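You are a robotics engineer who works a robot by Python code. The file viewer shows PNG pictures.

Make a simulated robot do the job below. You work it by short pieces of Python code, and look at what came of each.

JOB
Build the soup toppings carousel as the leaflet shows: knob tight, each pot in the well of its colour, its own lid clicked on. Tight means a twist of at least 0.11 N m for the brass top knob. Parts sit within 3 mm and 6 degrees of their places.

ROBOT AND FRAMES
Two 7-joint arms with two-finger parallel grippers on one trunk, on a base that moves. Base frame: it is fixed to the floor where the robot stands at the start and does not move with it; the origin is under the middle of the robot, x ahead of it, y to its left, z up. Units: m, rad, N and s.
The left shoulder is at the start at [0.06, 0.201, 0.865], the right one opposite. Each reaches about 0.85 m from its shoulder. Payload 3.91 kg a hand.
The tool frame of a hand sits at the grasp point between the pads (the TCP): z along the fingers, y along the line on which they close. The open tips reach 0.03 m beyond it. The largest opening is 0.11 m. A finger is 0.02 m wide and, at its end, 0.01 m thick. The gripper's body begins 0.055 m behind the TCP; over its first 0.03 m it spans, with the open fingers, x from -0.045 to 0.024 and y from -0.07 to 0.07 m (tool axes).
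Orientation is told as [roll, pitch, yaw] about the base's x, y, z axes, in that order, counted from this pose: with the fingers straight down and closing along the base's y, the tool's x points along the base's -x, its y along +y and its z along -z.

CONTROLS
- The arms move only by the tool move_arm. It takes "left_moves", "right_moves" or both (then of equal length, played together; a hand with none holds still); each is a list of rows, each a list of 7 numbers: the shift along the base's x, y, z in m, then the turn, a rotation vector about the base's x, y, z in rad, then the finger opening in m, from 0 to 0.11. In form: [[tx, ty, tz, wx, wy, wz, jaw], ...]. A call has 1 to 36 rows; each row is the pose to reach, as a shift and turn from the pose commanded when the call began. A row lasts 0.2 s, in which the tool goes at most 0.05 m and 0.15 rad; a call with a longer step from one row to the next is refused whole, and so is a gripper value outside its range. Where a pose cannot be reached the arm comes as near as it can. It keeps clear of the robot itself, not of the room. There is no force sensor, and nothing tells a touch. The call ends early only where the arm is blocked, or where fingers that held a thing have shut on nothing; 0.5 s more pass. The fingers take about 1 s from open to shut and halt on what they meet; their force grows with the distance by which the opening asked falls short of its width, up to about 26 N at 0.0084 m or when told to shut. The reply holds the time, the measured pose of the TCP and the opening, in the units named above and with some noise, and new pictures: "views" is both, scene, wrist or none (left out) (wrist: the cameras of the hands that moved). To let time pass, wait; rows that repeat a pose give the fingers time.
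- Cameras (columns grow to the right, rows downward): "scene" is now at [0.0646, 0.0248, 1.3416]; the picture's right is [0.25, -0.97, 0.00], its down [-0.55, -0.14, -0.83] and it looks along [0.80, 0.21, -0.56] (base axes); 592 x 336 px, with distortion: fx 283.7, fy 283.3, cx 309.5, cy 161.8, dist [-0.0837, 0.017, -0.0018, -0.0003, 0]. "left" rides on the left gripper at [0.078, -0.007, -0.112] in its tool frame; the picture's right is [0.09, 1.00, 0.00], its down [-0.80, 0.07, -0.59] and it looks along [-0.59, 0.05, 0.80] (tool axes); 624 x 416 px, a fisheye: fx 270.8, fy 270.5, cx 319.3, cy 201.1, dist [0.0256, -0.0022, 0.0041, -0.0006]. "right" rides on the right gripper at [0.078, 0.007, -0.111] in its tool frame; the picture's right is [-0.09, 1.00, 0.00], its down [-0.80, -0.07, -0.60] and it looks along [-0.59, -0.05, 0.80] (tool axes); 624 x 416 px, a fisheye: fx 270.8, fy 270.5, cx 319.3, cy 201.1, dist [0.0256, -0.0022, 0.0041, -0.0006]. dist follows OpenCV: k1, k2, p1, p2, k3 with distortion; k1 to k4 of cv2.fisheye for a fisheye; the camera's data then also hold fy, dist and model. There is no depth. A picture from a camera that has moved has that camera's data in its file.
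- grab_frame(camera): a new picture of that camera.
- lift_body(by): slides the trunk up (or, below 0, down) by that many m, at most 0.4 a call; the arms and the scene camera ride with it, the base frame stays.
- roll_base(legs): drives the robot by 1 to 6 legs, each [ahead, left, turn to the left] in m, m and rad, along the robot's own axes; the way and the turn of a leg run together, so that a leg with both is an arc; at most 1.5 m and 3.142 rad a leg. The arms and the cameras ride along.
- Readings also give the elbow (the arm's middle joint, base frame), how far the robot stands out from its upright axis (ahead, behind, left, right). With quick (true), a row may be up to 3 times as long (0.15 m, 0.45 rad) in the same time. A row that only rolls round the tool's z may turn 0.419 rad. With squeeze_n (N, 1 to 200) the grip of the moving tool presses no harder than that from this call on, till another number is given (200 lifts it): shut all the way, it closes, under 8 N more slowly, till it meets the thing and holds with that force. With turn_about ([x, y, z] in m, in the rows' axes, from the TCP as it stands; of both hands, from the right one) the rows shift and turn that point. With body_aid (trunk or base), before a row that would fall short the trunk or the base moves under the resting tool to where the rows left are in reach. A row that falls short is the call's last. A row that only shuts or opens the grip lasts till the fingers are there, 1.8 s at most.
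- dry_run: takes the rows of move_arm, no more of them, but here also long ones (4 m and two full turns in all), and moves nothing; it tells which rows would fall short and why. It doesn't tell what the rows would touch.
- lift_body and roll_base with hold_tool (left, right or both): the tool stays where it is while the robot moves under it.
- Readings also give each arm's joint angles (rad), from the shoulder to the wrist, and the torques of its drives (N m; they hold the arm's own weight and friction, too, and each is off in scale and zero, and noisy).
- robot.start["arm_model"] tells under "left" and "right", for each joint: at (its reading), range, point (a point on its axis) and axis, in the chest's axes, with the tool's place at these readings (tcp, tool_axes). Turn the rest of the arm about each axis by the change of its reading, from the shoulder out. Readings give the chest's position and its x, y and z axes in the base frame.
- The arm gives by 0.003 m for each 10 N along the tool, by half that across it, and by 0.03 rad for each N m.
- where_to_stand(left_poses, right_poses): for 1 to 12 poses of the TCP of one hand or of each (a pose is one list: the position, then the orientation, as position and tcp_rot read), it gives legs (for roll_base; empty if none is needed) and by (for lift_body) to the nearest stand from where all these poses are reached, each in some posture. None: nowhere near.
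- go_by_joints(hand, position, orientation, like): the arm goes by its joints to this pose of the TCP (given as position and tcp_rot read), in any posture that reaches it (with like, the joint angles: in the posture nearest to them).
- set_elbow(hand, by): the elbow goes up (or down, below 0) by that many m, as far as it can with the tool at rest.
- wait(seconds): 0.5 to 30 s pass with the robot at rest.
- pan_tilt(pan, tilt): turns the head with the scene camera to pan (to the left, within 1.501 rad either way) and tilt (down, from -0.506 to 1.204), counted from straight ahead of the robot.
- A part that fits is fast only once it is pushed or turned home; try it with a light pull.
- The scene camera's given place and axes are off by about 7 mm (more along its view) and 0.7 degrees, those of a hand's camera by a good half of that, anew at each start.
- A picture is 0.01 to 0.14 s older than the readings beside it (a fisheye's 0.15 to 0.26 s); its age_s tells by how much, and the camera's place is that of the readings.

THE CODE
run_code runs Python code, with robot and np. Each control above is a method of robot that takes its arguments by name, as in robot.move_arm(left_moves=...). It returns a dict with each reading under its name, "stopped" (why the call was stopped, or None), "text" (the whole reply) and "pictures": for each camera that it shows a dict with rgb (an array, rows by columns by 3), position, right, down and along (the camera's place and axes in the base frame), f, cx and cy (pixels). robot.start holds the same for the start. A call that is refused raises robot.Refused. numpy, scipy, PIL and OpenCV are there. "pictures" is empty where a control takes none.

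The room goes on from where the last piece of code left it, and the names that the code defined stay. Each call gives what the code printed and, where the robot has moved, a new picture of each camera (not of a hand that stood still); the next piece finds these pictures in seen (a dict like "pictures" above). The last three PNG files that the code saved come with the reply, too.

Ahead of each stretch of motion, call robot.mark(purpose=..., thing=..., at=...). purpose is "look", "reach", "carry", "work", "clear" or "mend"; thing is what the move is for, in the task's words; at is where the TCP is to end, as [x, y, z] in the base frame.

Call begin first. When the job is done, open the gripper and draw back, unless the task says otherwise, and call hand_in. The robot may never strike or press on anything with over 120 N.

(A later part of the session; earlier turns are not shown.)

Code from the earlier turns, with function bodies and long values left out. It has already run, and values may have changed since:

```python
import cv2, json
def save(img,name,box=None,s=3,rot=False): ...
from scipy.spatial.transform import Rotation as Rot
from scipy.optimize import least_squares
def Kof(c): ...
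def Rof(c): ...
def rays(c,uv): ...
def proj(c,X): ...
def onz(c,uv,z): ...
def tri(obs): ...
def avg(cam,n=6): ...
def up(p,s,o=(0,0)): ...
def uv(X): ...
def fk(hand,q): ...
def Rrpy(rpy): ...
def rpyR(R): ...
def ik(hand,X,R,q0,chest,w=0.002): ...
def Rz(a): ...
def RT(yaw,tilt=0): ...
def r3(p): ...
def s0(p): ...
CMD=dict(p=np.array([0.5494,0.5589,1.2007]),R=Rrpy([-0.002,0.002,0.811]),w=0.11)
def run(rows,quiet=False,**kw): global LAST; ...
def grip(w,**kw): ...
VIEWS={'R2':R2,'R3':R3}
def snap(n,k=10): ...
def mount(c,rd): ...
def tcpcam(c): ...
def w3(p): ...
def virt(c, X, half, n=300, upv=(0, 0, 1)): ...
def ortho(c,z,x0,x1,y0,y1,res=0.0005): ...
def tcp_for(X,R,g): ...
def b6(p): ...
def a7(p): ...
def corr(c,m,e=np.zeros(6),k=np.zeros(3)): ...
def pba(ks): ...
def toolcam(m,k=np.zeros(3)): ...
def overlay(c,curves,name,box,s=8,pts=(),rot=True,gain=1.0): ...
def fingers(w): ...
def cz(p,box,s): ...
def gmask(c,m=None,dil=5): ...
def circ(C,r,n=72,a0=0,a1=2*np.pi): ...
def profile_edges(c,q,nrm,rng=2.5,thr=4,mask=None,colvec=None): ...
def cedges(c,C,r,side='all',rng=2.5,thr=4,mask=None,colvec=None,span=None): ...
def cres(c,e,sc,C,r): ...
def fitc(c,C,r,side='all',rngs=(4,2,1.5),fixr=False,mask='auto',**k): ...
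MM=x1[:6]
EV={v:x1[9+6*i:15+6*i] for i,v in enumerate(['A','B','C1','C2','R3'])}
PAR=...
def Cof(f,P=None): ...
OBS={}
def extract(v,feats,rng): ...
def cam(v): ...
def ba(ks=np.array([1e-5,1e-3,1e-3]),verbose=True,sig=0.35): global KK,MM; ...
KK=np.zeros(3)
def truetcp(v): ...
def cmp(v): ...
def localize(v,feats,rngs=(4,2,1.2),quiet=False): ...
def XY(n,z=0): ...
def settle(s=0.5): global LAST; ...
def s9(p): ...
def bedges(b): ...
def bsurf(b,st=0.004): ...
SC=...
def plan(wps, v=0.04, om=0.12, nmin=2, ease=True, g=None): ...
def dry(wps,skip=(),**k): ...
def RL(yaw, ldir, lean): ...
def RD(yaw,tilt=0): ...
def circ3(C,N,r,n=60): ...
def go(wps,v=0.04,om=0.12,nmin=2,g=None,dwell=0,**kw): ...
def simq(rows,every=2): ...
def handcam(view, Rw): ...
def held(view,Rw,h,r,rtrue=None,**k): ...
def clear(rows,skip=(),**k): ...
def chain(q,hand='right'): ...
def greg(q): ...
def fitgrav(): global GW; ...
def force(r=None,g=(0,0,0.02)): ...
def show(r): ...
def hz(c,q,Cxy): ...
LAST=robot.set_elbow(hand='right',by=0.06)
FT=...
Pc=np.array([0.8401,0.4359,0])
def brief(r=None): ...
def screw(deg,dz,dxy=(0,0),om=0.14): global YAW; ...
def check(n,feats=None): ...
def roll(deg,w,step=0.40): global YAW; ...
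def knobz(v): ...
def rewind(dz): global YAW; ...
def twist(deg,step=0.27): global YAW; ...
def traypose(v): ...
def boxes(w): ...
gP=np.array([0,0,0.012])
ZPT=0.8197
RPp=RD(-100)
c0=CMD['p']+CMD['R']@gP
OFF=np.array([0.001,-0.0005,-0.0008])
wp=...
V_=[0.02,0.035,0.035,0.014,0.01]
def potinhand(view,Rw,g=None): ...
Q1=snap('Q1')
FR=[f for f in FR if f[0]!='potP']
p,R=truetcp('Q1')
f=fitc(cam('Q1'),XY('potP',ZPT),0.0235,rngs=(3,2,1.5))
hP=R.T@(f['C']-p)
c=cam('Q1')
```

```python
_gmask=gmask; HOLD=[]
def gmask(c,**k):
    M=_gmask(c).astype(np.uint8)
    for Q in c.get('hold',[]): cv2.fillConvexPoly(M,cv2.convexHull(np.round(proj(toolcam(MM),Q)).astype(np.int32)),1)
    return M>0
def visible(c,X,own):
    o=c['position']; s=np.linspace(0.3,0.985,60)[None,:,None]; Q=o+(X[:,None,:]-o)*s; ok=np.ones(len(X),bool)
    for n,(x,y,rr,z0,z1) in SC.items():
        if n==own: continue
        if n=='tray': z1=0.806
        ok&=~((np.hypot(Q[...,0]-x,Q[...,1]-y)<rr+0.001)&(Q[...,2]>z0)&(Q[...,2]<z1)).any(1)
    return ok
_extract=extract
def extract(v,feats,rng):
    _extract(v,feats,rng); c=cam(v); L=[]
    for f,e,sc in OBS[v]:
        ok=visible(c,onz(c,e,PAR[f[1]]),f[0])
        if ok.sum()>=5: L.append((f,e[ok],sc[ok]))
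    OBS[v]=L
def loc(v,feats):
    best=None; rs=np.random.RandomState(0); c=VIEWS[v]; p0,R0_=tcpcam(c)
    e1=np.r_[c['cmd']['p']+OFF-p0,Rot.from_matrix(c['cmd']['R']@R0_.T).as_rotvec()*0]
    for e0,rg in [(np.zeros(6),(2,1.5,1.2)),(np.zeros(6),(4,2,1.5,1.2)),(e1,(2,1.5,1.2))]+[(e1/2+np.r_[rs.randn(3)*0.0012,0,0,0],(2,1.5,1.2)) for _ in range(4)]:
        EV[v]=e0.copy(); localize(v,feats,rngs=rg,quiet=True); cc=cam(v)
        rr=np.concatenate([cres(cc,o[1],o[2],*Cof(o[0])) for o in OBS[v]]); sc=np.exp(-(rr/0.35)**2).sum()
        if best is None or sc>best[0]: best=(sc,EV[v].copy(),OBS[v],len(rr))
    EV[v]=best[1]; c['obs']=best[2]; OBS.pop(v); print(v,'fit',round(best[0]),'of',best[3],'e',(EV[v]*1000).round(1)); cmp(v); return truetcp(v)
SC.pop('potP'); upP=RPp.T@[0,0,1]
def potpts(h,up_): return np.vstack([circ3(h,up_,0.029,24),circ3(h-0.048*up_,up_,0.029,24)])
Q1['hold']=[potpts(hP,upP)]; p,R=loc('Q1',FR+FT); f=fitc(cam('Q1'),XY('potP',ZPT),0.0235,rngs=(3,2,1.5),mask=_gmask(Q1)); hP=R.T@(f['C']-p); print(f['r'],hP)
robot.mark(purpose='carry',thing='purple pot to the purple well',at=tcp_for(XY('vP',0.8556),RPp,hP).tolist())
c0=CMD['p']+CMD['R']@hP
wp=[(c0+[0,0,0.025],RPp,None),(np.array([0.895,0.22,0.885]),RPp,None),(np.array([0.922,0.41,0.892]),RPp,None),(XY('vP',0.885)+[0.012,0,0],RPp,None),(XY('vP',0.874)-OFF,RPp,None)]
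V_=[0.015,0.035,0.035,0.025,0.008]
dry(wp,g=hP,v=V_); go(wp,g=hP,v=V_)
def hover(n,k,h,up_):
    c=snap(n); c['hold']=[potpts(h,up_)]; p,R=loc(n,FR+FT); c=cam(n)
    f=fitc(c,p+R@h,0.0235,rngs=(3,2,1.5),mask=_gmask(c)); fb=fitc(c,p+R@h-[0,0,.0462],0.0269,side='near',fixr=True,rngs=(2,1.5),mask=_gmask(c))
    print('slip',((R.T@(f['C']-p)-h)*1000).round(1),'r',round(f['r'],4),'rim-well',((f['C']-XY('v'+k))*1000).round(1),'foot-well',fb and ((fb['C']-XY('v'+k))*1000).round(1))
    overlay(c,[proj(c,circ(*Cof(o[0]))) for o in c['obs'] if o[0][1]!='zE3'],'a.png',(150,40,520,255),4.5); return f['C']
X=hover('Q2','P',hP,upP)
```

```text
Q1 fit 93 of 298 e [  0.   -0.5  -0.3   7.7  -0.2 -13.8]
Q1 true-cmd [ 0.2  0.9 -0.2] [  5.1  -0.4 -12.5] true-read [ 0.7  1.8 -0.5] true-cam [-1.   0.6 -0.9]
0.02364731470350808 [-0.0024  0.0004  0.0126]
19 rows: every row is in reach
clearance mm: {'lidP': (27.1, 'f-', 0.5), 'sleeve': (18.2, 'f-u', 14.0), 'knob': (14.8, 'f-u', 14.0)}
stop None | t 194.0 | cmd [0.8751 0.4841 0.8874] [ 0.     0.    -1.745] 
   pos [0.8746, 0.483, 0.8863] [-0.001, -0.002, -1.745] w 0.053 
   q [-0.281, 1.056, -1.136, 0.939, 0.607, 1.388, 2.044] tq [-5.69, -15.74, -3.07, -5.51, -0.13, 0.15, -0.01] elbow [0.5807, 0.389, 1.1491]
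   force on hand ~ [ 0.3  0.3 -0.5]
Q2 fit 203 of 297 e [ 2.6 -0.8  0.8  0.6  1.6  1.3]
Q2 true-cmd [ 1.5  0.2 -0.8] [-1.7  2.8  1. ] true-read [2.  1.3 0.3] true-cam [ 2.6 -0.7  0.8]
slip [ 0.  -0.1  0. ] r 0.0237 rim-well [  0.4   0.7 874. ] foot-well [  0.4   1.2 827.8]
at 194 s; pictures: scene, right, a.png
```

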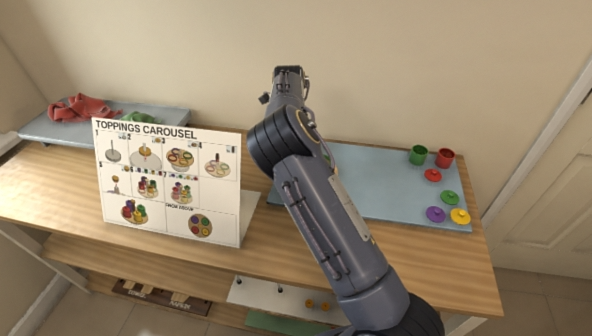

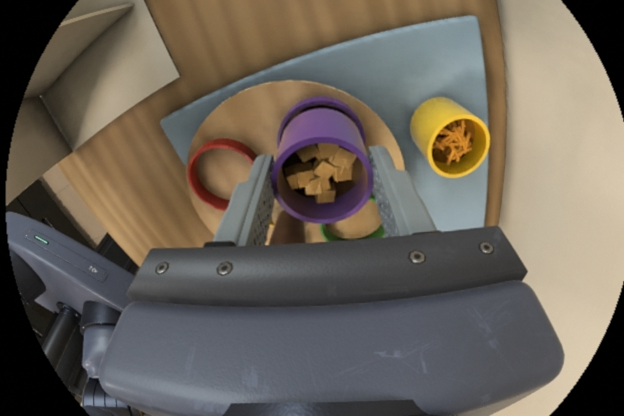

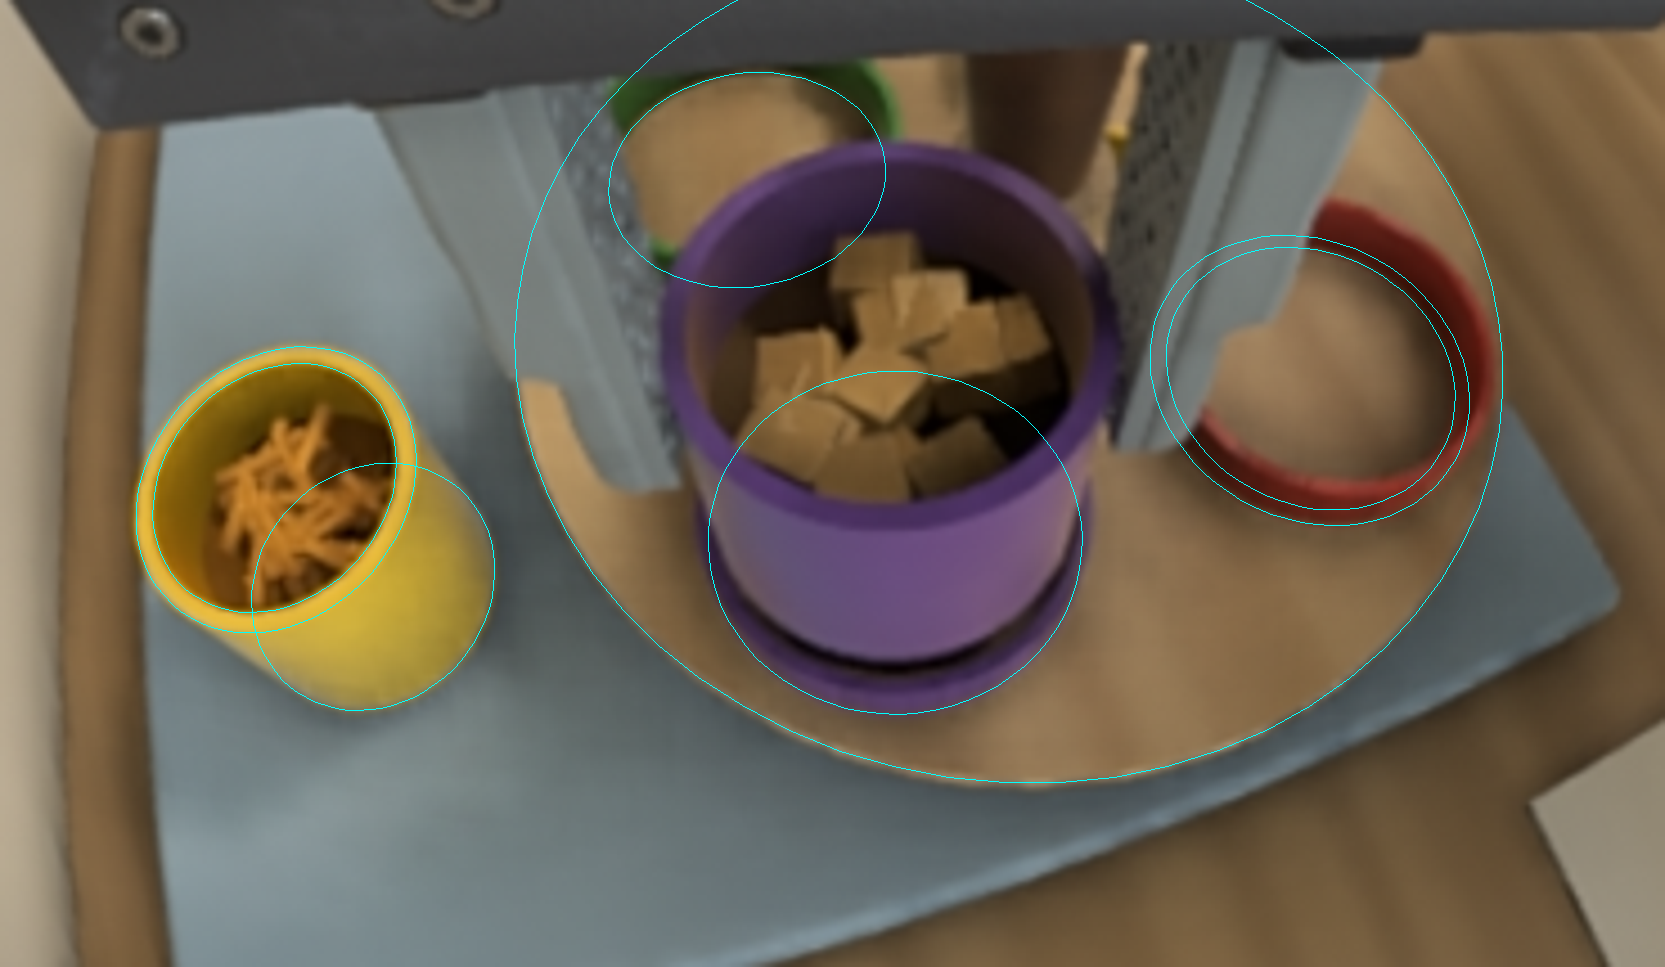

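```python
def setdown(X,k,h,zend=0.8548,gain=0.8):
    c0=CMD['p']+CMD['R']@h; d=(XY('v'+k)-X)*[gain,gain,0]
    wp=[(c0+d+[0,0,-0.004],None,None),(c0+d+[0,0,zend-X[2]],None,None)]
    clear(plan(wp,g=h,v=0.005)); go(wp,g=h,v=0.005,quiet=True); brief()
setdown(X,'P',hP)
Q3=snap('Q3'); Q3['hold']=[potpts(hP,upP)]; p,R=loc('Q3',FR+FT); print(p+R@hP)
c=corr(Q1,MM); overlay(c,[proj(c,circ(*Cof(o[0]))) for o in Q1['obs']],'a.png',(190,20,610,255),4);
```

```text
clearance mm: {'knob': (13.0, 'body', 6.0), 'tray': (18.6, 'f+', 6.0), 'hub': (29.0, 'f-', 6.0)}
t 195.3 cmd z 0.8681 read-cmd [ 0.8 -0.5 -1. ] rot err [-4.  2.  0.] F [-2.  -2.1  3.4] q7 2.035 tq7 0.04 w 0.053
Q3 fit 178 of 291 e [1.4 0.5 1.1 0.7 3.1 3.5]
Q3 true-cmd [1.  0.6 1.3] [-1.6  4.6  3.5] true-read [0.2 1.1 2.4] true-cam [1.3 0.5 1.2]
[0.8757 0.4817 0.8569]
at 195 s; pictures: scene, right, a.png
```

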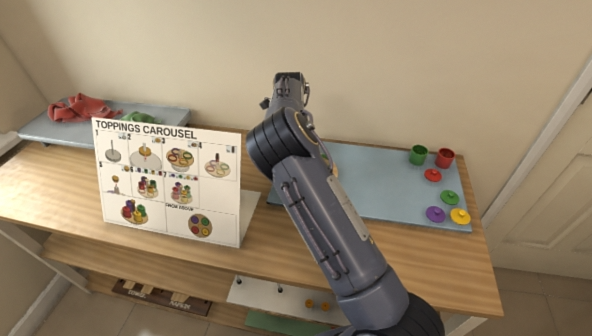

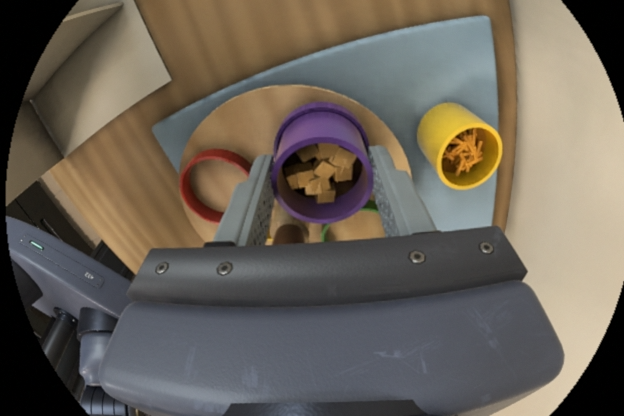

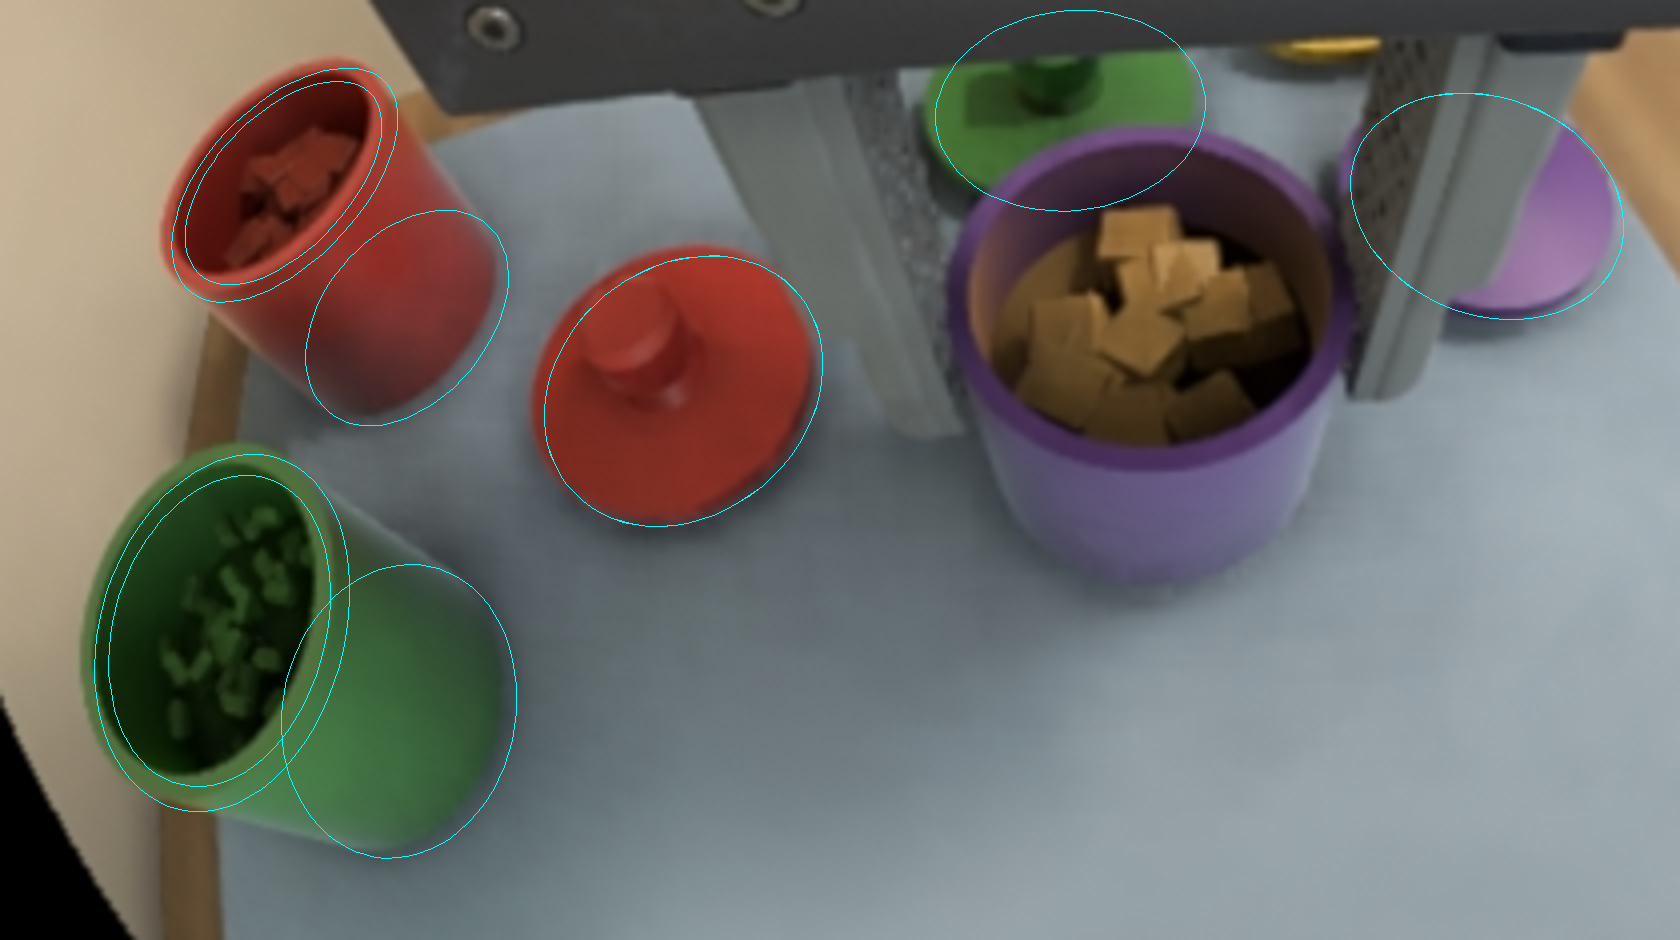

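```python
def loc(v,feats):
    c=VIEWS[v]; EV[v]=np.zeros(6); cc=cam(v); mk=gmask(cc)
    I=cv2.GaussianBlur(np.asarray(c['rgb'],np.float32),(0,0),0.7); gx=cv2.Sobel(I,cv2.CV_32F,1,0)/8; gy=cv2.Sobel(I,cv2.CV_32F,0,1)/8
    Xs=[];Ns=[]
    for f in feats:
        C,rr=Cof(f); d=cc['position']-C; a_=np.arctan2(d[1],d[0]); a0,a1={'all':(0,6.2),'far':(a_+1.65,a_+4.63),'near':(a_-1.1,a_+1.1)}[f[3]]
        if f[3]=='near' and np.hypot(*d[:2])<1.6*rr: continue
        n=int(np.clip((a1-a0)*rr/np.linalg.norm(d)*270/2.5,10,80)); X=circ(C,rr,n,a0,a1); q=proj(cc,X); t_=proj(cc,circ(C,rr,n,a0+1e-3,a1+1e-3))-q; t_/=np.linalg.norm(t_,axis=1,keepdims=True)
        ok=(q[:,0]>9)&(q[:,0]<614)&(q[:,1]>9)&(q[:,1]<406)&visible(cc,X,f[0]); ok[ok]&=~mk[q[ok,1].round().astype(int),q[ok,0].round().astype(int)]
        Xs.append(X[ok]); Ns.append(np.c_[t_[ok,1],-t_[ok,0]])
    X=np.vstack(Xs); N=np.vstack(Ns); S=[]
    for dx in np.arange(-4,4.1,.8):
      for dy in np.arange(-4,4.1,.8):
        for dz in (-2,0,2):
            e=np.array([dx,dy,dz])/1000; q=proj(cc,X-e).astype(np.float32)
            g_=np.linalg.norm(cv2.remap(gx,q[None,:,0],q[None,:,1],1)[0]*N[:,:1]+cv2.remap(gy,q[None,:,0],q[None,:,1],1)[0]*N[:,1:],axis=1); S.append((np.sqrt(g_).sum(),tuple(e)))
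    S.sort(reverse=True); best=None
    for e0 in [np.r_[s_[1],0,0,0] for s_ in S[:3]]+[np.zeros(6)]:
        EV[v]=e0.copy(); localize(v,feats,rngs=(2,1.5,1.2),quiet=True); cc=cam(v)
        rr=np.concatenate([cres(cc,o[1],o[2],*Cof(o[0])) for o in OBS[v]]); sc=np.exp(-(rr/0.35)**2).sum()
        if best is None or sc>best[0]: best=(sc,EV[v].copy(),OBS[v],len(rr))
    EV[v]=best[1]; c['obs']=best[2]; OBS.pop(v); print(v,'fit',round(best[0]),'of',best[3],'e',(EV[v]*1000).round(1)); cmp(v); return truetcp(v)
robot.mark(purpose='clear',thing='purple pot',at=(CMD['p']+[0,0,0.03]).tolist())
grip(0.064,quiet=True); brief()
Q4=snap('Q4'); SC['qP']=(*XY('vP')[:2],.027,.8076,.856); loc('Q4',FR+FT)
f=fitc(cam('Q4'),XY('vP',0.8558),0.0235,rngs=(3,2,1.5)); print(f['C']-XY('vP'),f['r'],f['rms'])
RPg=RD(-4,0); c0=CMD['p']+CMD['R']@gP
wp=[(c0+[0,0,0.028],RD(-100),0.064),(np.array([0.93,0.45,0.895]),RD(-92),0.066),(np.array([0.965,0.30,0.89]),RD(-50),0.068),(XY('potG',0.865)+[-0.006,0.008,0],RD(-6),0.068),(XY('potG',0.846)-OFF,RPg,0.068),(XY('potG',ZPT)-OFF,RPg,0.065)]
V_=[0.018,0.03,0.035,0.035,0.012,0.01]
rows=dry(wp,g=gP,v=V_,om=0.13)
```

```text
t 196.4 cmd z 0.8681 read-cmd [ 0.2 -0.6 -0.6] rot err [-3. -7.  1.] F [ 0.   0.3 -0.3] q7 2.033 tq7 -0.05 w 0.0641
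Q4 fit 177 of 318 e [ 1.4  0.6 -0.9  1.5  4.8  6.6]
Q4 true-cmd [ 1.9  1.1 -1.8] [-0.9  0.5  7.1] true-read [ 1.7  1.7 -1.1] true-cam [ 1.4  0.7 -0.9]
[-0.0001  0.0002  0.8558] 0.023481758736284823 0.10640676110033837
24 rows: every row is in reach
clearance mm: {'knob': (13.7, 'body', 0.5), 'tray': (22.0, 'f+', 0.5), 'qP': (3.3, 'f+', 0.5), 'hub': (29.7, 'f-', 0.5), 'sleeve': (20.0, 'f-u', 4.5), 'wall': (10.0, 'back', 21.0), 'potG': (5.0, 'f-', 24.0), 'potR': (12.2, 'f-u', 24.0)}
at 196 s; pictures: scene, right
```

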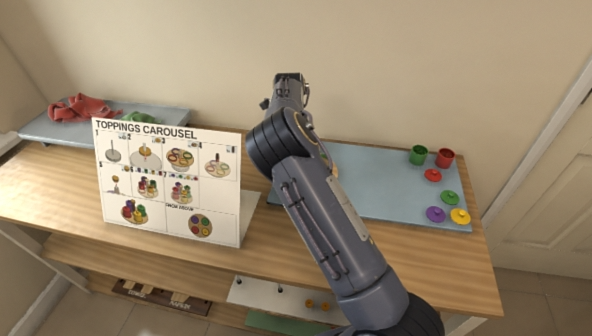

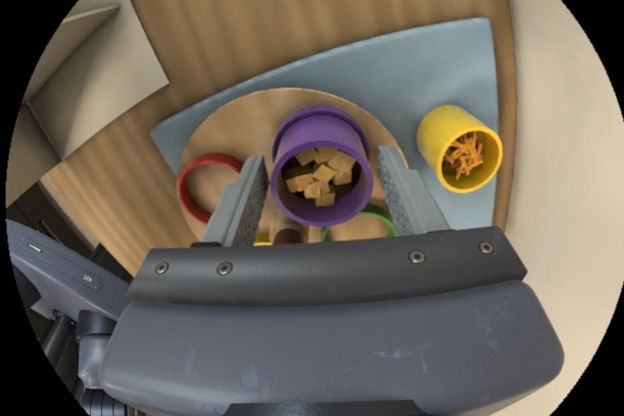

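```python
RPg=RD(-2,6)
robot.mark(purpose='reach',thing='green pot',at=tcp_for(XY('potG',ZPT),RPg,gP).tolist())
wp=[(c0+[0,0,0.028],RD(-100),0.064),(np.array([0.93,0.45,0.895]),RD(-92),0.066),(np.array([0.965,0.30,0.89]),RD(-50,2),0.068),(XY('potG',0.865)+[-0.006,0.008,0],RD(-4,6),0.068),(XY('potG',0.846)-OFF,RPg,0.068),(XY('potG',ZPT)-OFF,RPg,0.065)]
dry(wp,g=gP,v=V_,om=0.13); go(wp,g=gP,v=V_,om=0.13)
def takepot(n,k):
    global FR
    run([[0,0,0,0,0,0,0.056],[0,0,0,0,0,0,0.0]],quiet=True); brief()
    c=snap(n); FR=[f for f in FR if f[0]!='pot'+k]; SC.pop('pot'+k); up_=CMD['R'].T@[0,0,1]; c['hold']=[potpts(gP,up_)]; p,R=loc(n,FR+FT)
    f=fitc(cam(n),XY('pot'+k,ZPT),0.0235,rngs=(3,2,1.5),mask=_gmask(c)); h=R.T@(f['C']-p); print(f['C']-XY('pot'+k),round(f['r'],4),f['rms'],'in tool',h)
    cc=cam(n); overlay(cc,[proj(cc,circ(f['C']+[0,0,z_],r_)) for z_,r_ in ((0,.0235),(0,.027),(-.0462,.027))],'b.png',(230,100,420,250),5)
    return h,up_
hP,upP=takepot('Q5','G')
```

```text
24 rows: every row is in reach
clearance mm: {'knob': (13.7, 'body', 0.5), 'tray': (22.1, 'f+', 0.5), 'qP': (3.3, 'f+', 0.5), 'hub': (29.7, 'f-', 0.5), 'sleeve': (20.2, 'f-u', 4.5), 'wall': (19.3, 'back', 21.0), 'potG': (5.0, 'f-', 24.0), 'potR': (13.0, 'f-u', 24.0), 'mat': (29.6, 'f+', 24.0)}
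stop None | t 202.1 | cmd [1.0092 0.1018 0.8324] [-0.    -0.105 -0.035] 
   pos [1.0076, 0.101, 0.831] [0.006, -0.105, -0.038] w 0.0674 
   q [0.576, 0.864, -0.778, 0.834, 0.445, 1.19, -0.271] tq [-3.69, -17.75, -2.19, -5.37, -0.19, 0.06, 0.05] elbow [0.6991, 0.1858, 1.1249]
   force on hand ~ [0.4 0.3 0.3]
t 203.6 cmd z 0.8324 read-cmd [-1.4 -1.  -1.5] rot err [6. 4. 1.] F [-0.4  0.1  1.2] q7 -0.269 tq7 -0.02 w 0.0532
Q5 fit 161 of 214 e [-0.1  0.9 -0.2  0.5 -1.2 -0.2]
Q5 true-cmd [-1.8 -0.  -1. ] [ 3.9  2.5 -0.6] true-read [-0.5  1.   0.5] true-cam [ 0.   0.9 -0.1]
[0.0002 0.0008 0.8197] 0.0236 0.09228435098344556 in tool [-0.003   0.0004  0.0121]
at 204 s; pictures: scene, right, b.png
```

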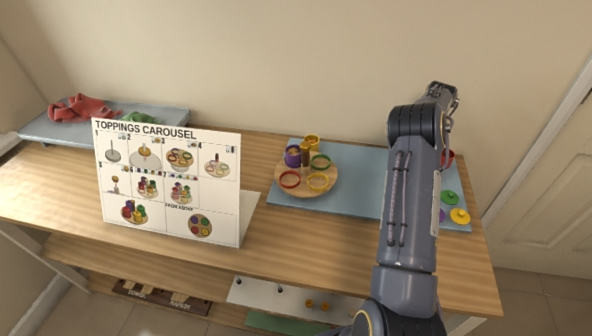

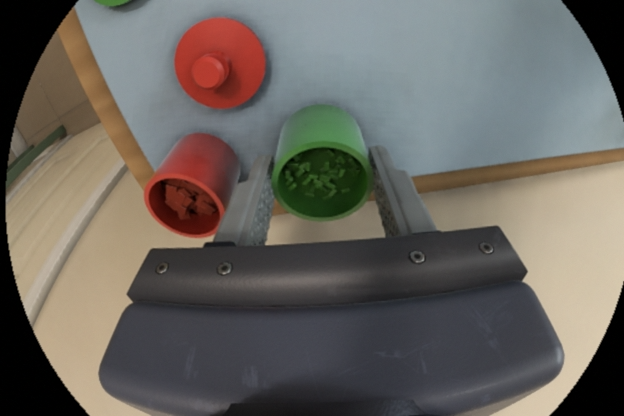

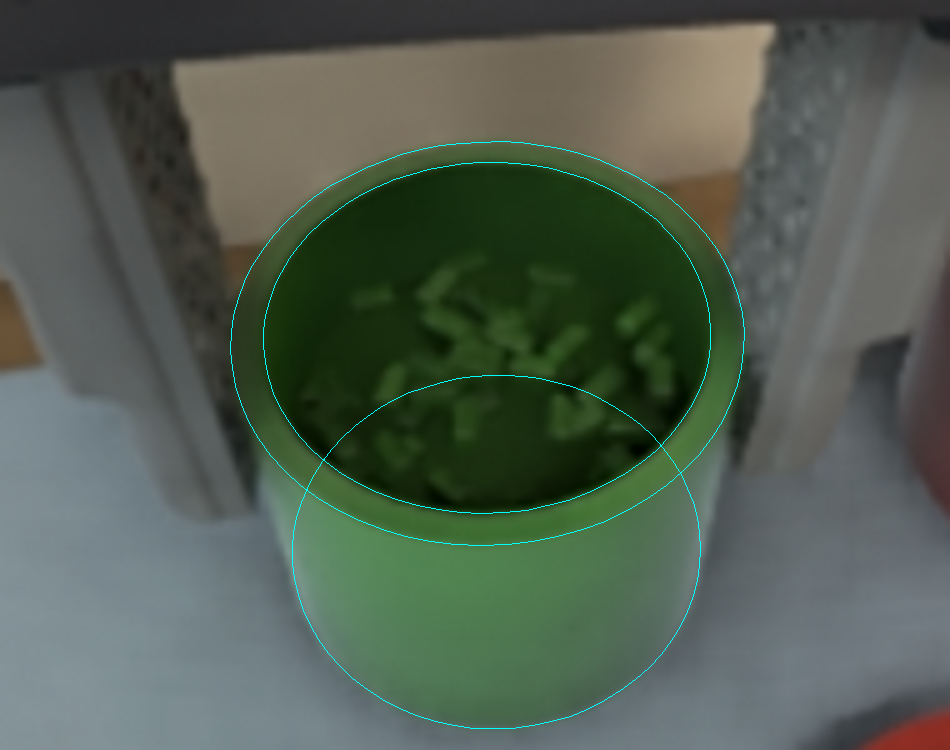

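```python
PAR.update(qPx=PAR['vPx'],qPy=PAR['vPy'],zQ=0.8558); FT+=[('qP','zQ','rPi','all'),('qP','zQ','rPo','far')]
FT=[f for f in FT if not(f[0]=='vP' and f[2]=='rEi')]
Rg=RD(-28,6)
robot.mark(purpose='carry',thing='green pot to the green well',at=tcp_for(XY('vG',0.8556),Rg,hP).tolist())
c0=CMD['p']+CMD['R']@hP
wp=[(c0+[-0.002,0.002,0.025],RPg,None),(np.array([0.96,0.22,0.885]),RD(-14,6),None),(XY('vG',0.888)+[0.012,-0.022,0],Rg,None),(XY('vG',0.874)-OFF,Rg,None)]
V_=[0.015,0.035,0.035,0.01]
dry(wp+[(XY('vG',0.8555),Rg,None)],g=hP,v=V_+[.01]); go(wp,g=hP,v=V_)
X=hover('Q6','G',hP,upP)
```

```text
18 rows: every row is in reach
clearance mm: {'wall': (19.3, 'back', 0.5), 'potR': (19.2, 'f-u', 0.5), 'knob': (6.6, 'body', 17.0), 'qP': (15.2, 'f+u', 18.0), 'sleeve': (25.0, 'body', 18.0), 'tray': (16.9, 'f+', 18.0)}
stop None | t 207.9 | cmd [0.8803 0.402  0.8865] [ 0.    -0.105 -0.489] 
   pos [0.8801, 0.4018, 0.8859] [-0.002, -0.106, -0.487] w 0.0532 
   q [-0.29, 0.86, -1.033, 1.22, 0.353, 1.143, 0.735] tq [-4.31, -13.05, -2.53, -6.0, -0.2, 0.11, -0.04] elbow [0.5757, 0.3434, 1.1935]
   force on hand ~ [ 0.   0.4 -0.4]
Q6 fit 206 of 407 e [ 0.2  0.1  0.1 -3.5 -2.4 -2.6]
Q6 true-cmd [-0.6  1.1 -1.4] [-3.1 -2.2 -1.6] true-read [-0.4  1.3 -0.8] true-cam [ 0.3 -0.5  0.4]
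slip [-0.1 -0.1  0. ] r 0.0235 rim-well [ -1.5   1.4 873.4] foot-well [ -0.7  -0.4 827.2]
at 208 s; pictures: scene, right, a.png
```

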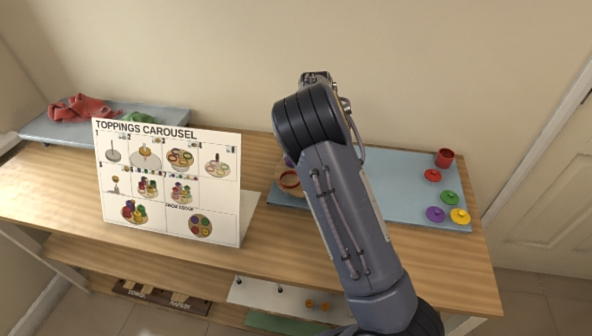

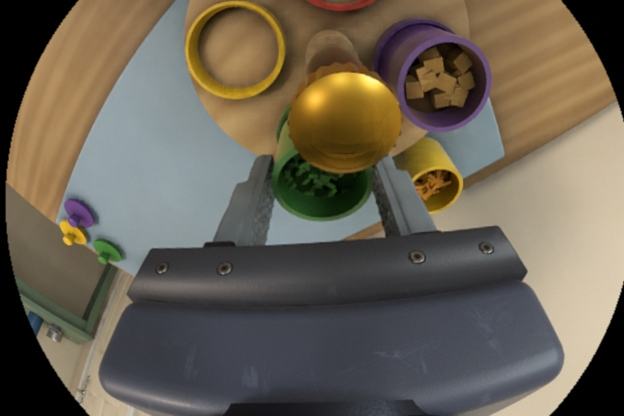

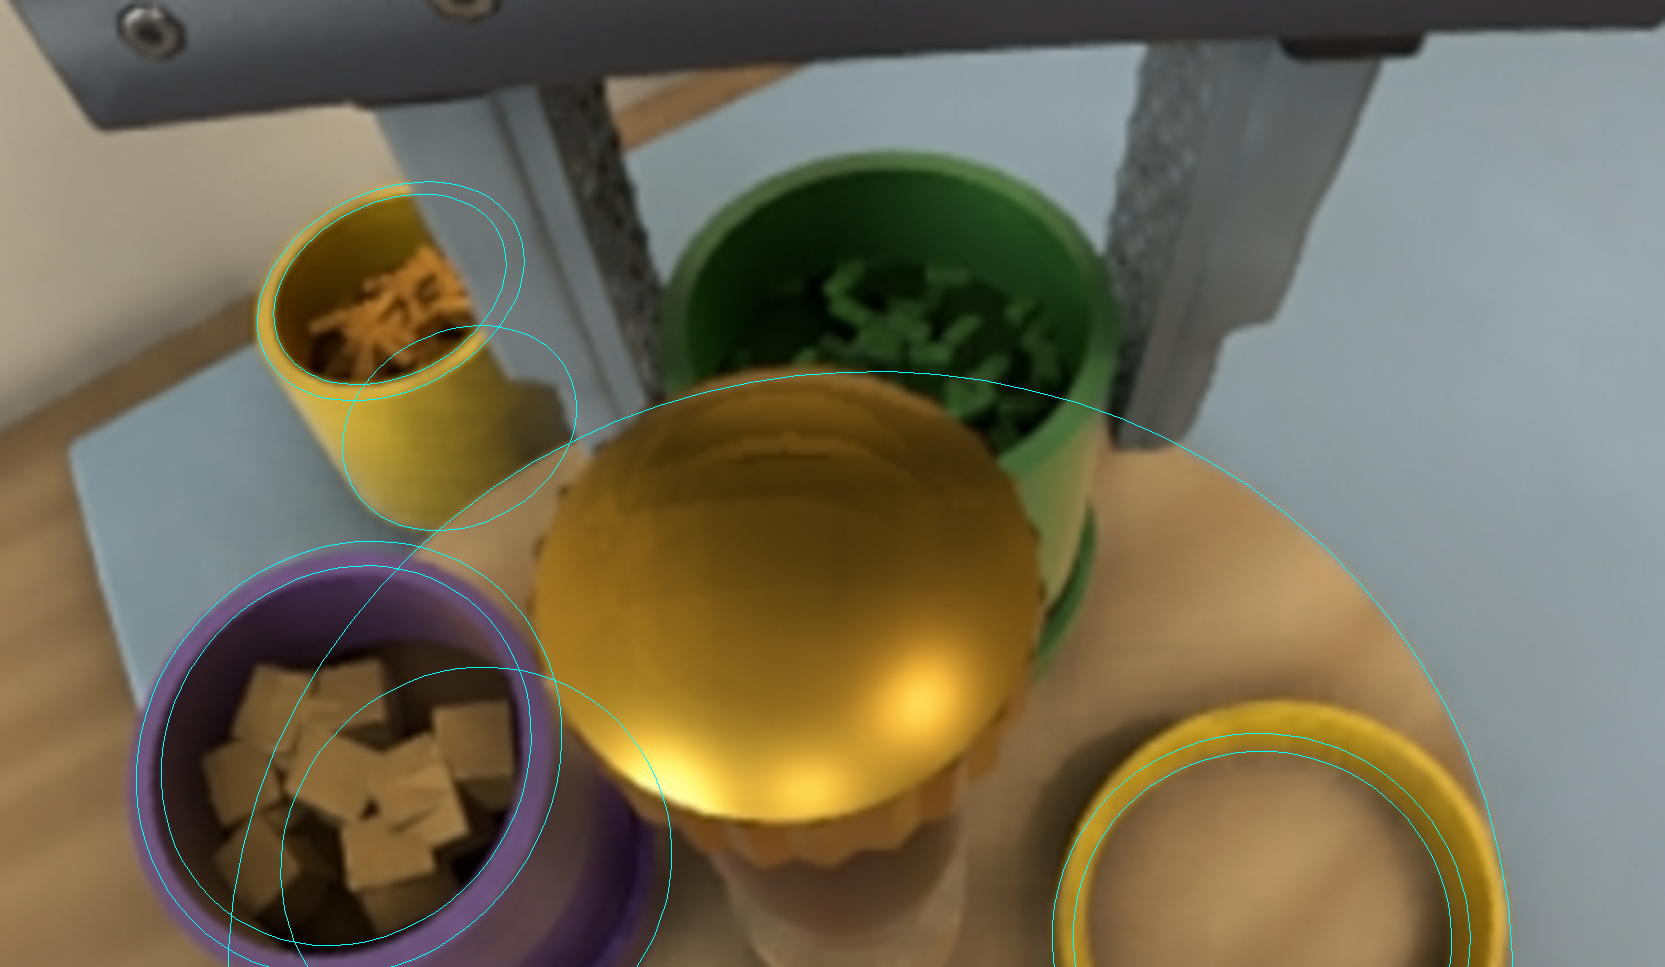

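```python
TH=np.radians(51.3); RW_=0.0579; IDX={'P':0,'G':-1,'Y':-2,'R':1}; QO={'P':np.zeros(2)}
def settray(th,cxy,qo,P_):
    P_['t2x'],P_['t2y']=cxy
    for k,i in IDX.items():
        w_=np.asarray(cxy)+RW_*np.array([np.cos(th+i*np.pi/2),np.sin(th+i*np.pi/2)]); P_['v'+k+'x'],P_['v'+k+'y']=w_
        if k in qo: P_['q'+k+'x'],P_['q'+k+'y']=w_+qo[k]
def loct(v,feats,dth=(0,)):
    global TH
    import io,contextlib
    ks=list(QO); best=None; th0=TH; c0=XY('t2')[:2]; q0=np.concatenate([QO[k] for k in ks])
    for d_ in dth:
        x=np.r_[np.zeros(6),th0+np.radians(d_),c0,q0]; settray(x[6],x[7:9],dict(zip(ks,x[9:].reshape(-1,2))),PAR)
        with contextlib.redirect_stdout(io.StringIO()): loc(v,feats)
        x[:6]=EV[v]
        for rng in (3,2,1.5,1.2):
            extract(v,feats,rng); L=OBS[v]
            def res(x):
                P_=dict(PAR); settray(x[6],x[7:9],dict(zip(ks,x[9:].reshape(-1,2))),P_); c=corr(VIEWS[v],MM,x[:6],KK)
                return np.concatenate([cres(c,o[1],o[2],*Cof(o[0],P_)) for o in L])
            s_=0.25*rng
            f=lambda x:(lambda rr:np.r_[np.sign(rr)*s_*np.sqrt(np.log1p((rr/s_)**2))/0.5,x[:3]/0.0012,x[3:6]/0.002,(x[6]-th0)/0.05,(x[7:9]-c0)/0.0005,x[9:]/0.0008])(res(x))
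            x=least_squares(f,x,x_scale=1e-3).x; EV[v]=x[:6]; settray(x[6],x[7:9],dict(zip(ks,x[9:].reshape(-1,2))),PAR)
        rr=res(x); sc=np.exp(-(rr/0.35)**2).sum()
        if best is None or sc>best[0]: best=(sc,x.copy(),L,len(rr))
    x=best[1]; EV[v]=x[:6]; TH=x[6]; QO.update(zip(ks,x[9:].reshape(-1,2))); settray(TH,x[7:9],QO,PAR); VIEWS[v]['obs']=best[2]; OBS.pop(v,None)
    for k in ks: SC['q'+k]=(*XY('q'+k)[:2],*SC['q'+k][2:])
    print(v,'fit',round(best[0]),'of',best[3],'e',(x[:6]*1000).round(1),'tray',round(np.degrees(TH),2),x[7:9],{k:(QO[k]*1000).round(1).tolist() for k in ks}); cmp(v); return truetcp(v)
p,R=loct('Q4',FR+FT); p,R=loct('Q6',FR+FT,(-1,0,1)); X=p+R@hP; print((X-XY('vG'))*1000)
c=cam('Q6'); overlay(c,[proj(c,circ(*Cof(o[0]))) for o in c['obs']],'a.png',(150,0,520,255),4.5);
```

```text
Q4 fit 310 of 436 e [ 1.3  1.5 -0.7  1.   2.2  0.9] tray 52.44 [0.8402 0.4362] {'P': [0.2, 0.3]}
Q4 true-cmd [ 1.6  2.1 -1.6] [-1.5 -2.2  1.4] true-read [ 1.4  2.7 -0.9] true-cam [ 1.1  1.6 -0.7]
Q6 fit 346 of 465 e [ 0.9 -0.4  0.5 -2.6  0.8 -1.3] tray 52.4 [0.8399 0.4362] {'P': [0.4, 0.5]}
Q6 true-cmd [-0.1  0.8 -1.3] [-2.2  1.  -0.3] true-read [ 0.1  1.1 -0.7] true-cam [ 0.8 -0.7  0.5]
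[ -1.7114   0.3396 873.4999]
at 208 s; pictures: a.png
```

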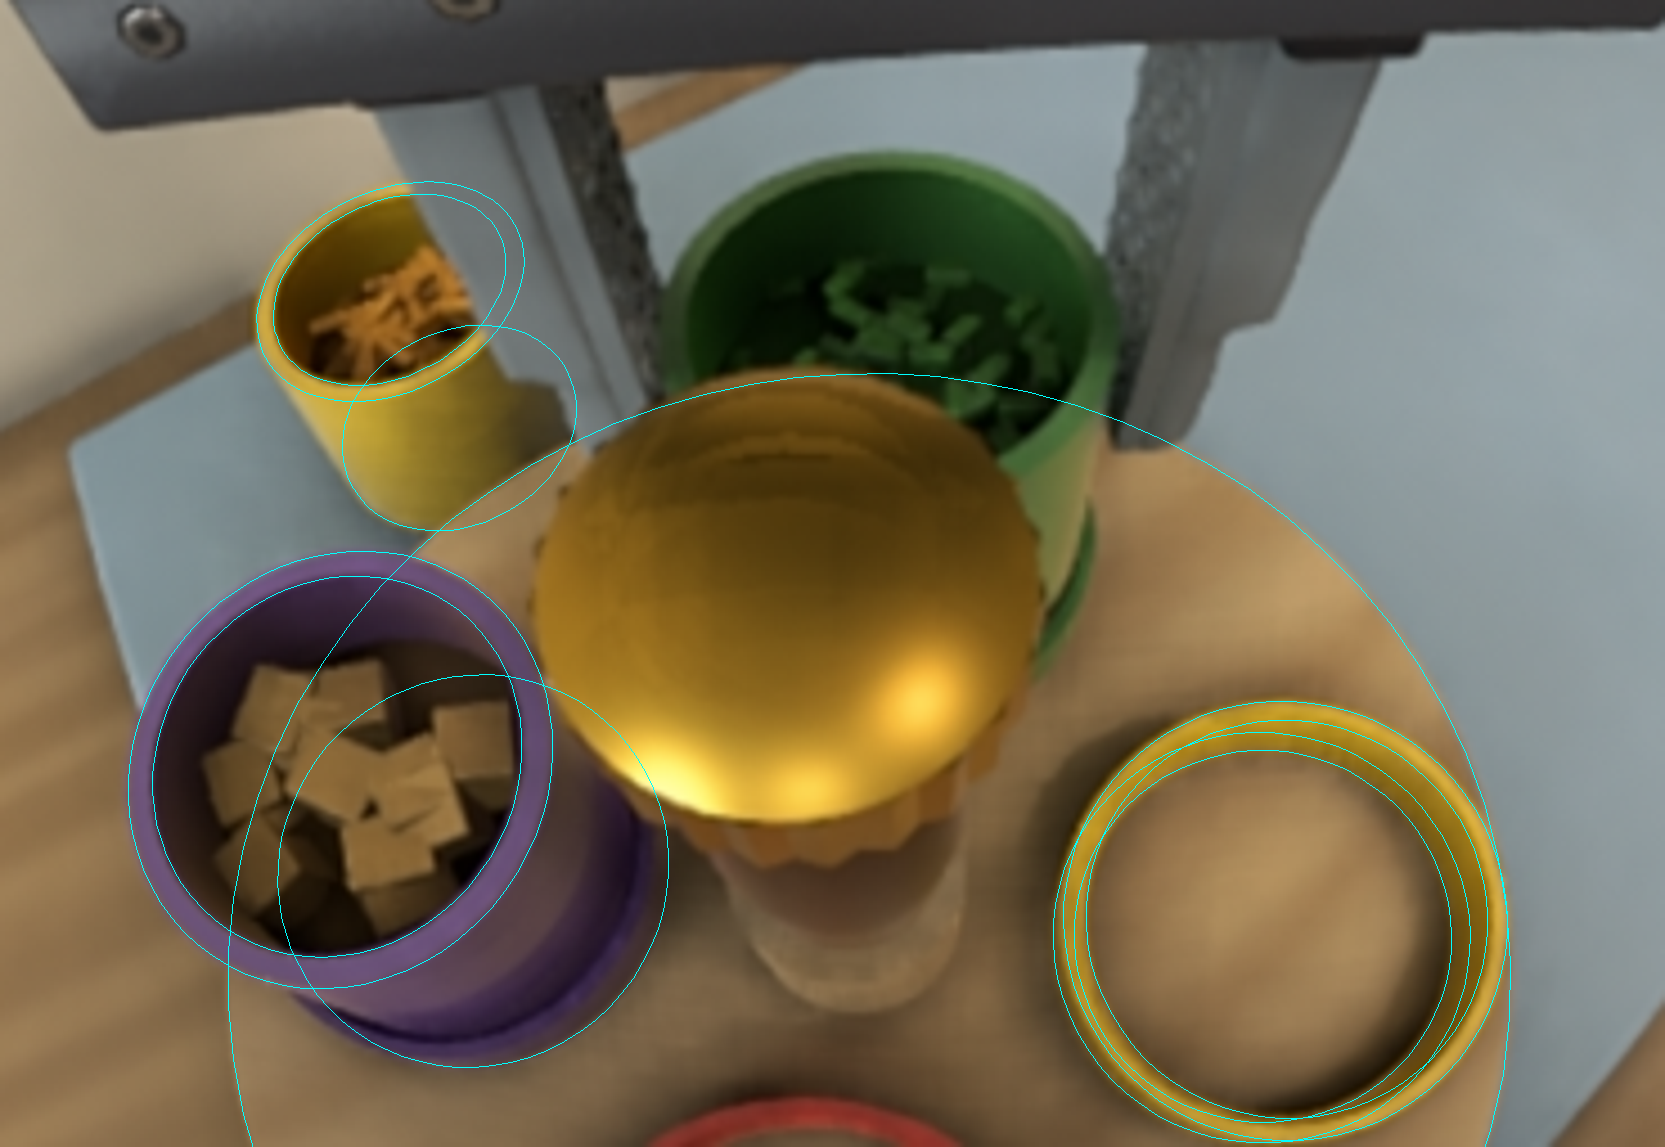

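```python
setdown(X,'G',hP,gain=0.9)
def release(n,k):
    global FT
    robot.mark(purpose='clear',thing={'P':'purple','G':'green','Y':'yellow','R':'red'}[k]+' pot',at=(CMD['p']+[0,0,0.03]).tolist())
    grip(0.065,quiet=True); brief(); snap(n)
    QO[k]=np.zeros(2); SC['q'+k]=(*XY('v'+k)[:2],.027,.8076,.856); settray(TH,XY('t2')[:2],QO,PAR)
    FT=[f for f in FT if not(f[0]=='v'+k and f[2]=='rEi')]+[('q'+k,'zQ','rPi','all'),('q'+k,'zQ','rPo','far')]
    loct(n,FR+FT,(-1,0,1)); c=cam(n); overlay(c,[proj(c,circ(*Cof(o[0]))) for o in c['obs']],'a.png',(120,0,550,255),3.5)
z_=LAST['right_position'][2]+(CMD['R']@hP)[2]; print('rim z',z_)
if z_<0.858: release('Q7','G')
```

```text
clearance mm: {'knob': (7.2, 'body', 6.0), 'qP': (16.7, 'f+u', 6.0), 'tray': (17.5, 'f+', 6.0), 'sleeve': (25.7, 'body', 6.0)}
t 209.4 cmd z 0.8678 read-cmd [-0.1 -1.7  0.3] rot err [-1. -1.  2.] F [0.  0.2 0.2] q7 0.726 tq7 -0.04 w 0.0532
rim z 0.8563608728086325
t 210.3 cmd z 0.8678 read-cmd [ 0.3 -1.4 -0. ] rot err [-2. -0.  1.] F [-0.3  0.1  0.4] q7 0.728 tq7 -0.01 w 0.0653
Q7 fit 368 of 513 e [-0.2  1.1 -1.7  0.9  0.7  0.6] tray 52.35 [0.84   0.4363] {'P': [0.4, 0.3], 'G': [-0.5, -0.7]}
Q7 true-cmd [ 0.3  0.5 -0.6] [-2.1  0.9 -0. ] true-read [-0.   2.  -0.5] true-cam [-0.2  1.2 -1.8]
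at 210 s; pictures: scene, right, a.png
```

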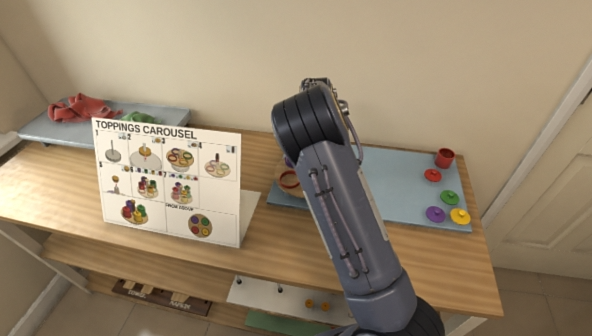

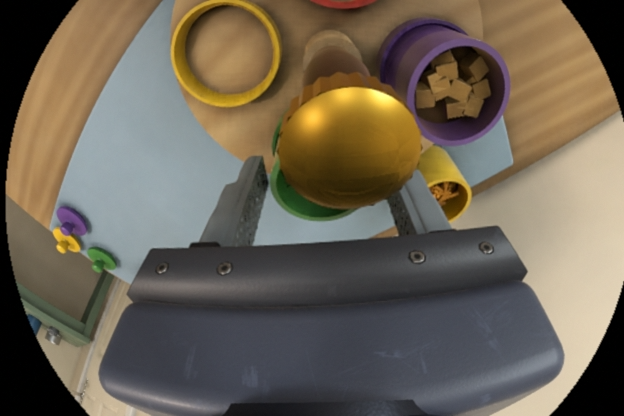

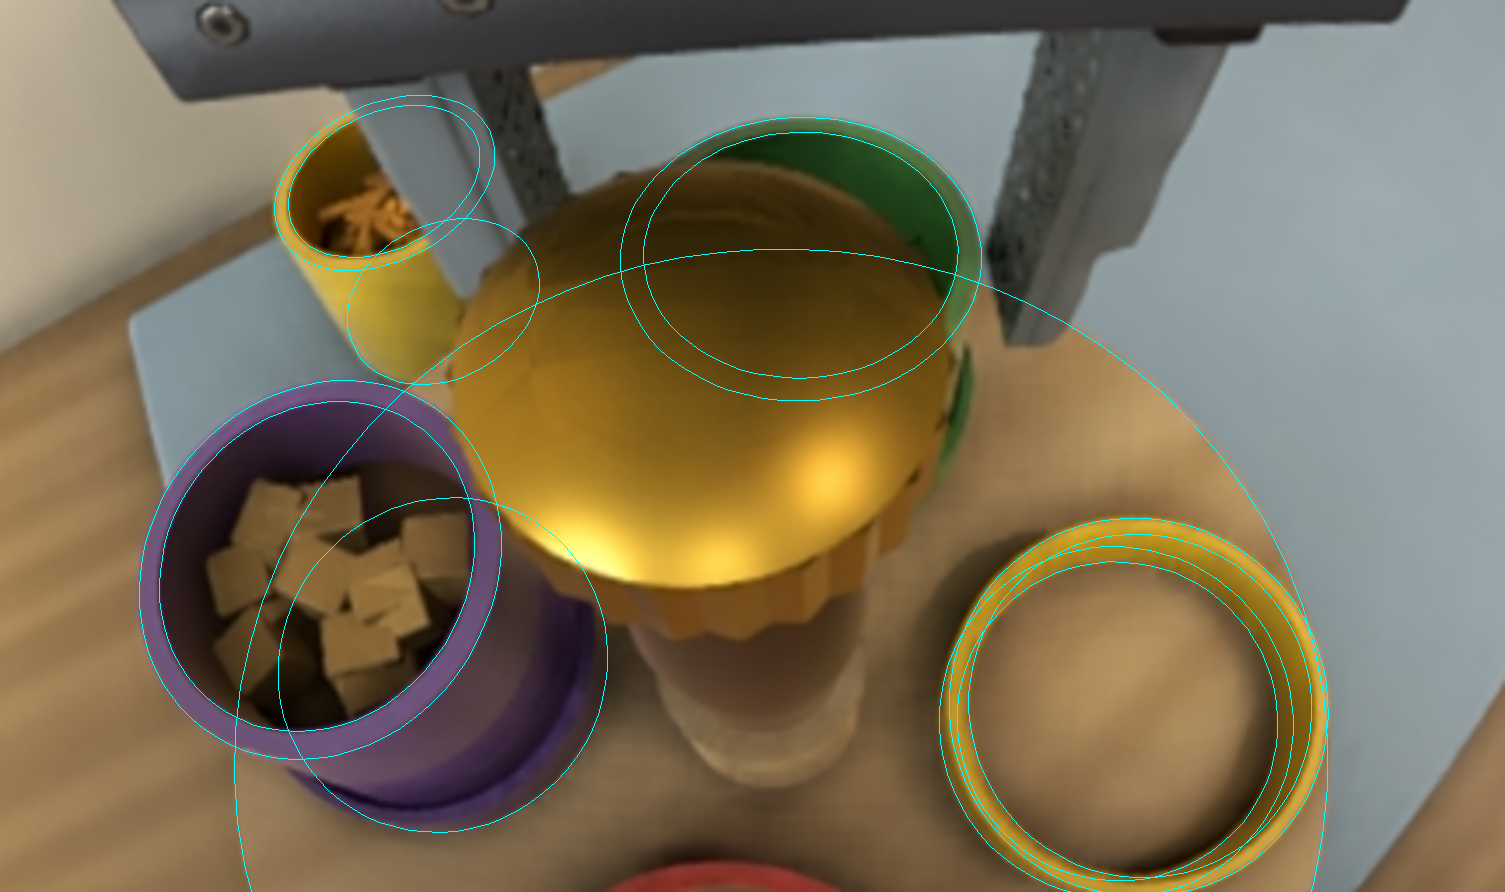

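```python
RPy=RD(42,10); c0=CMD['p']+CMD['R']@gP; OFF=np.array([-0.0005,0.0003,-0.0008])
wp=[(c0+[0.001,-0.001,0.03],Rg,0.066),(np.array([0.93,0.42,0.89]),RD(5,8),0.068),(XY('potY',0.87)+[-0.004,-0.003,0],RD(39,10),0.068),(XY('potY',0.846)-OFF,RPy,0.068),(XY('potY',ZPT)-OFF,RPy,0.065)]
V_=[0.015,0.03,0.03,0.014,0.01]
rows=dry(wp,g=gP,v=V_,om=0.13); simq(rows,30)
```

```text
20 rows: every row is in reach
clearance mm: {'sleeve': (28.3, 'body', 0.5), 'knob': (7.4, 'body', 0.5), 'tray': (14.8, 'f+u', 20.0), 'qP': (15.1, 'f+u', 0.5), 'qG': (4.8, 'f+', 2.0), 'wall': (15.8, 'body', 16.0), 'potY': (5.2, 'f+', 20.0), 'mat': (29.0, 'f+', 20.0)}
0 [-0.27  0.88 -1.02  1.22  0.36  1.12  0.73] 0.0
19 [ 0.11  1.07 -0.65  0.69  0.32  1.17 -0.41] 0.0
at 210 s; pictures: scene
```

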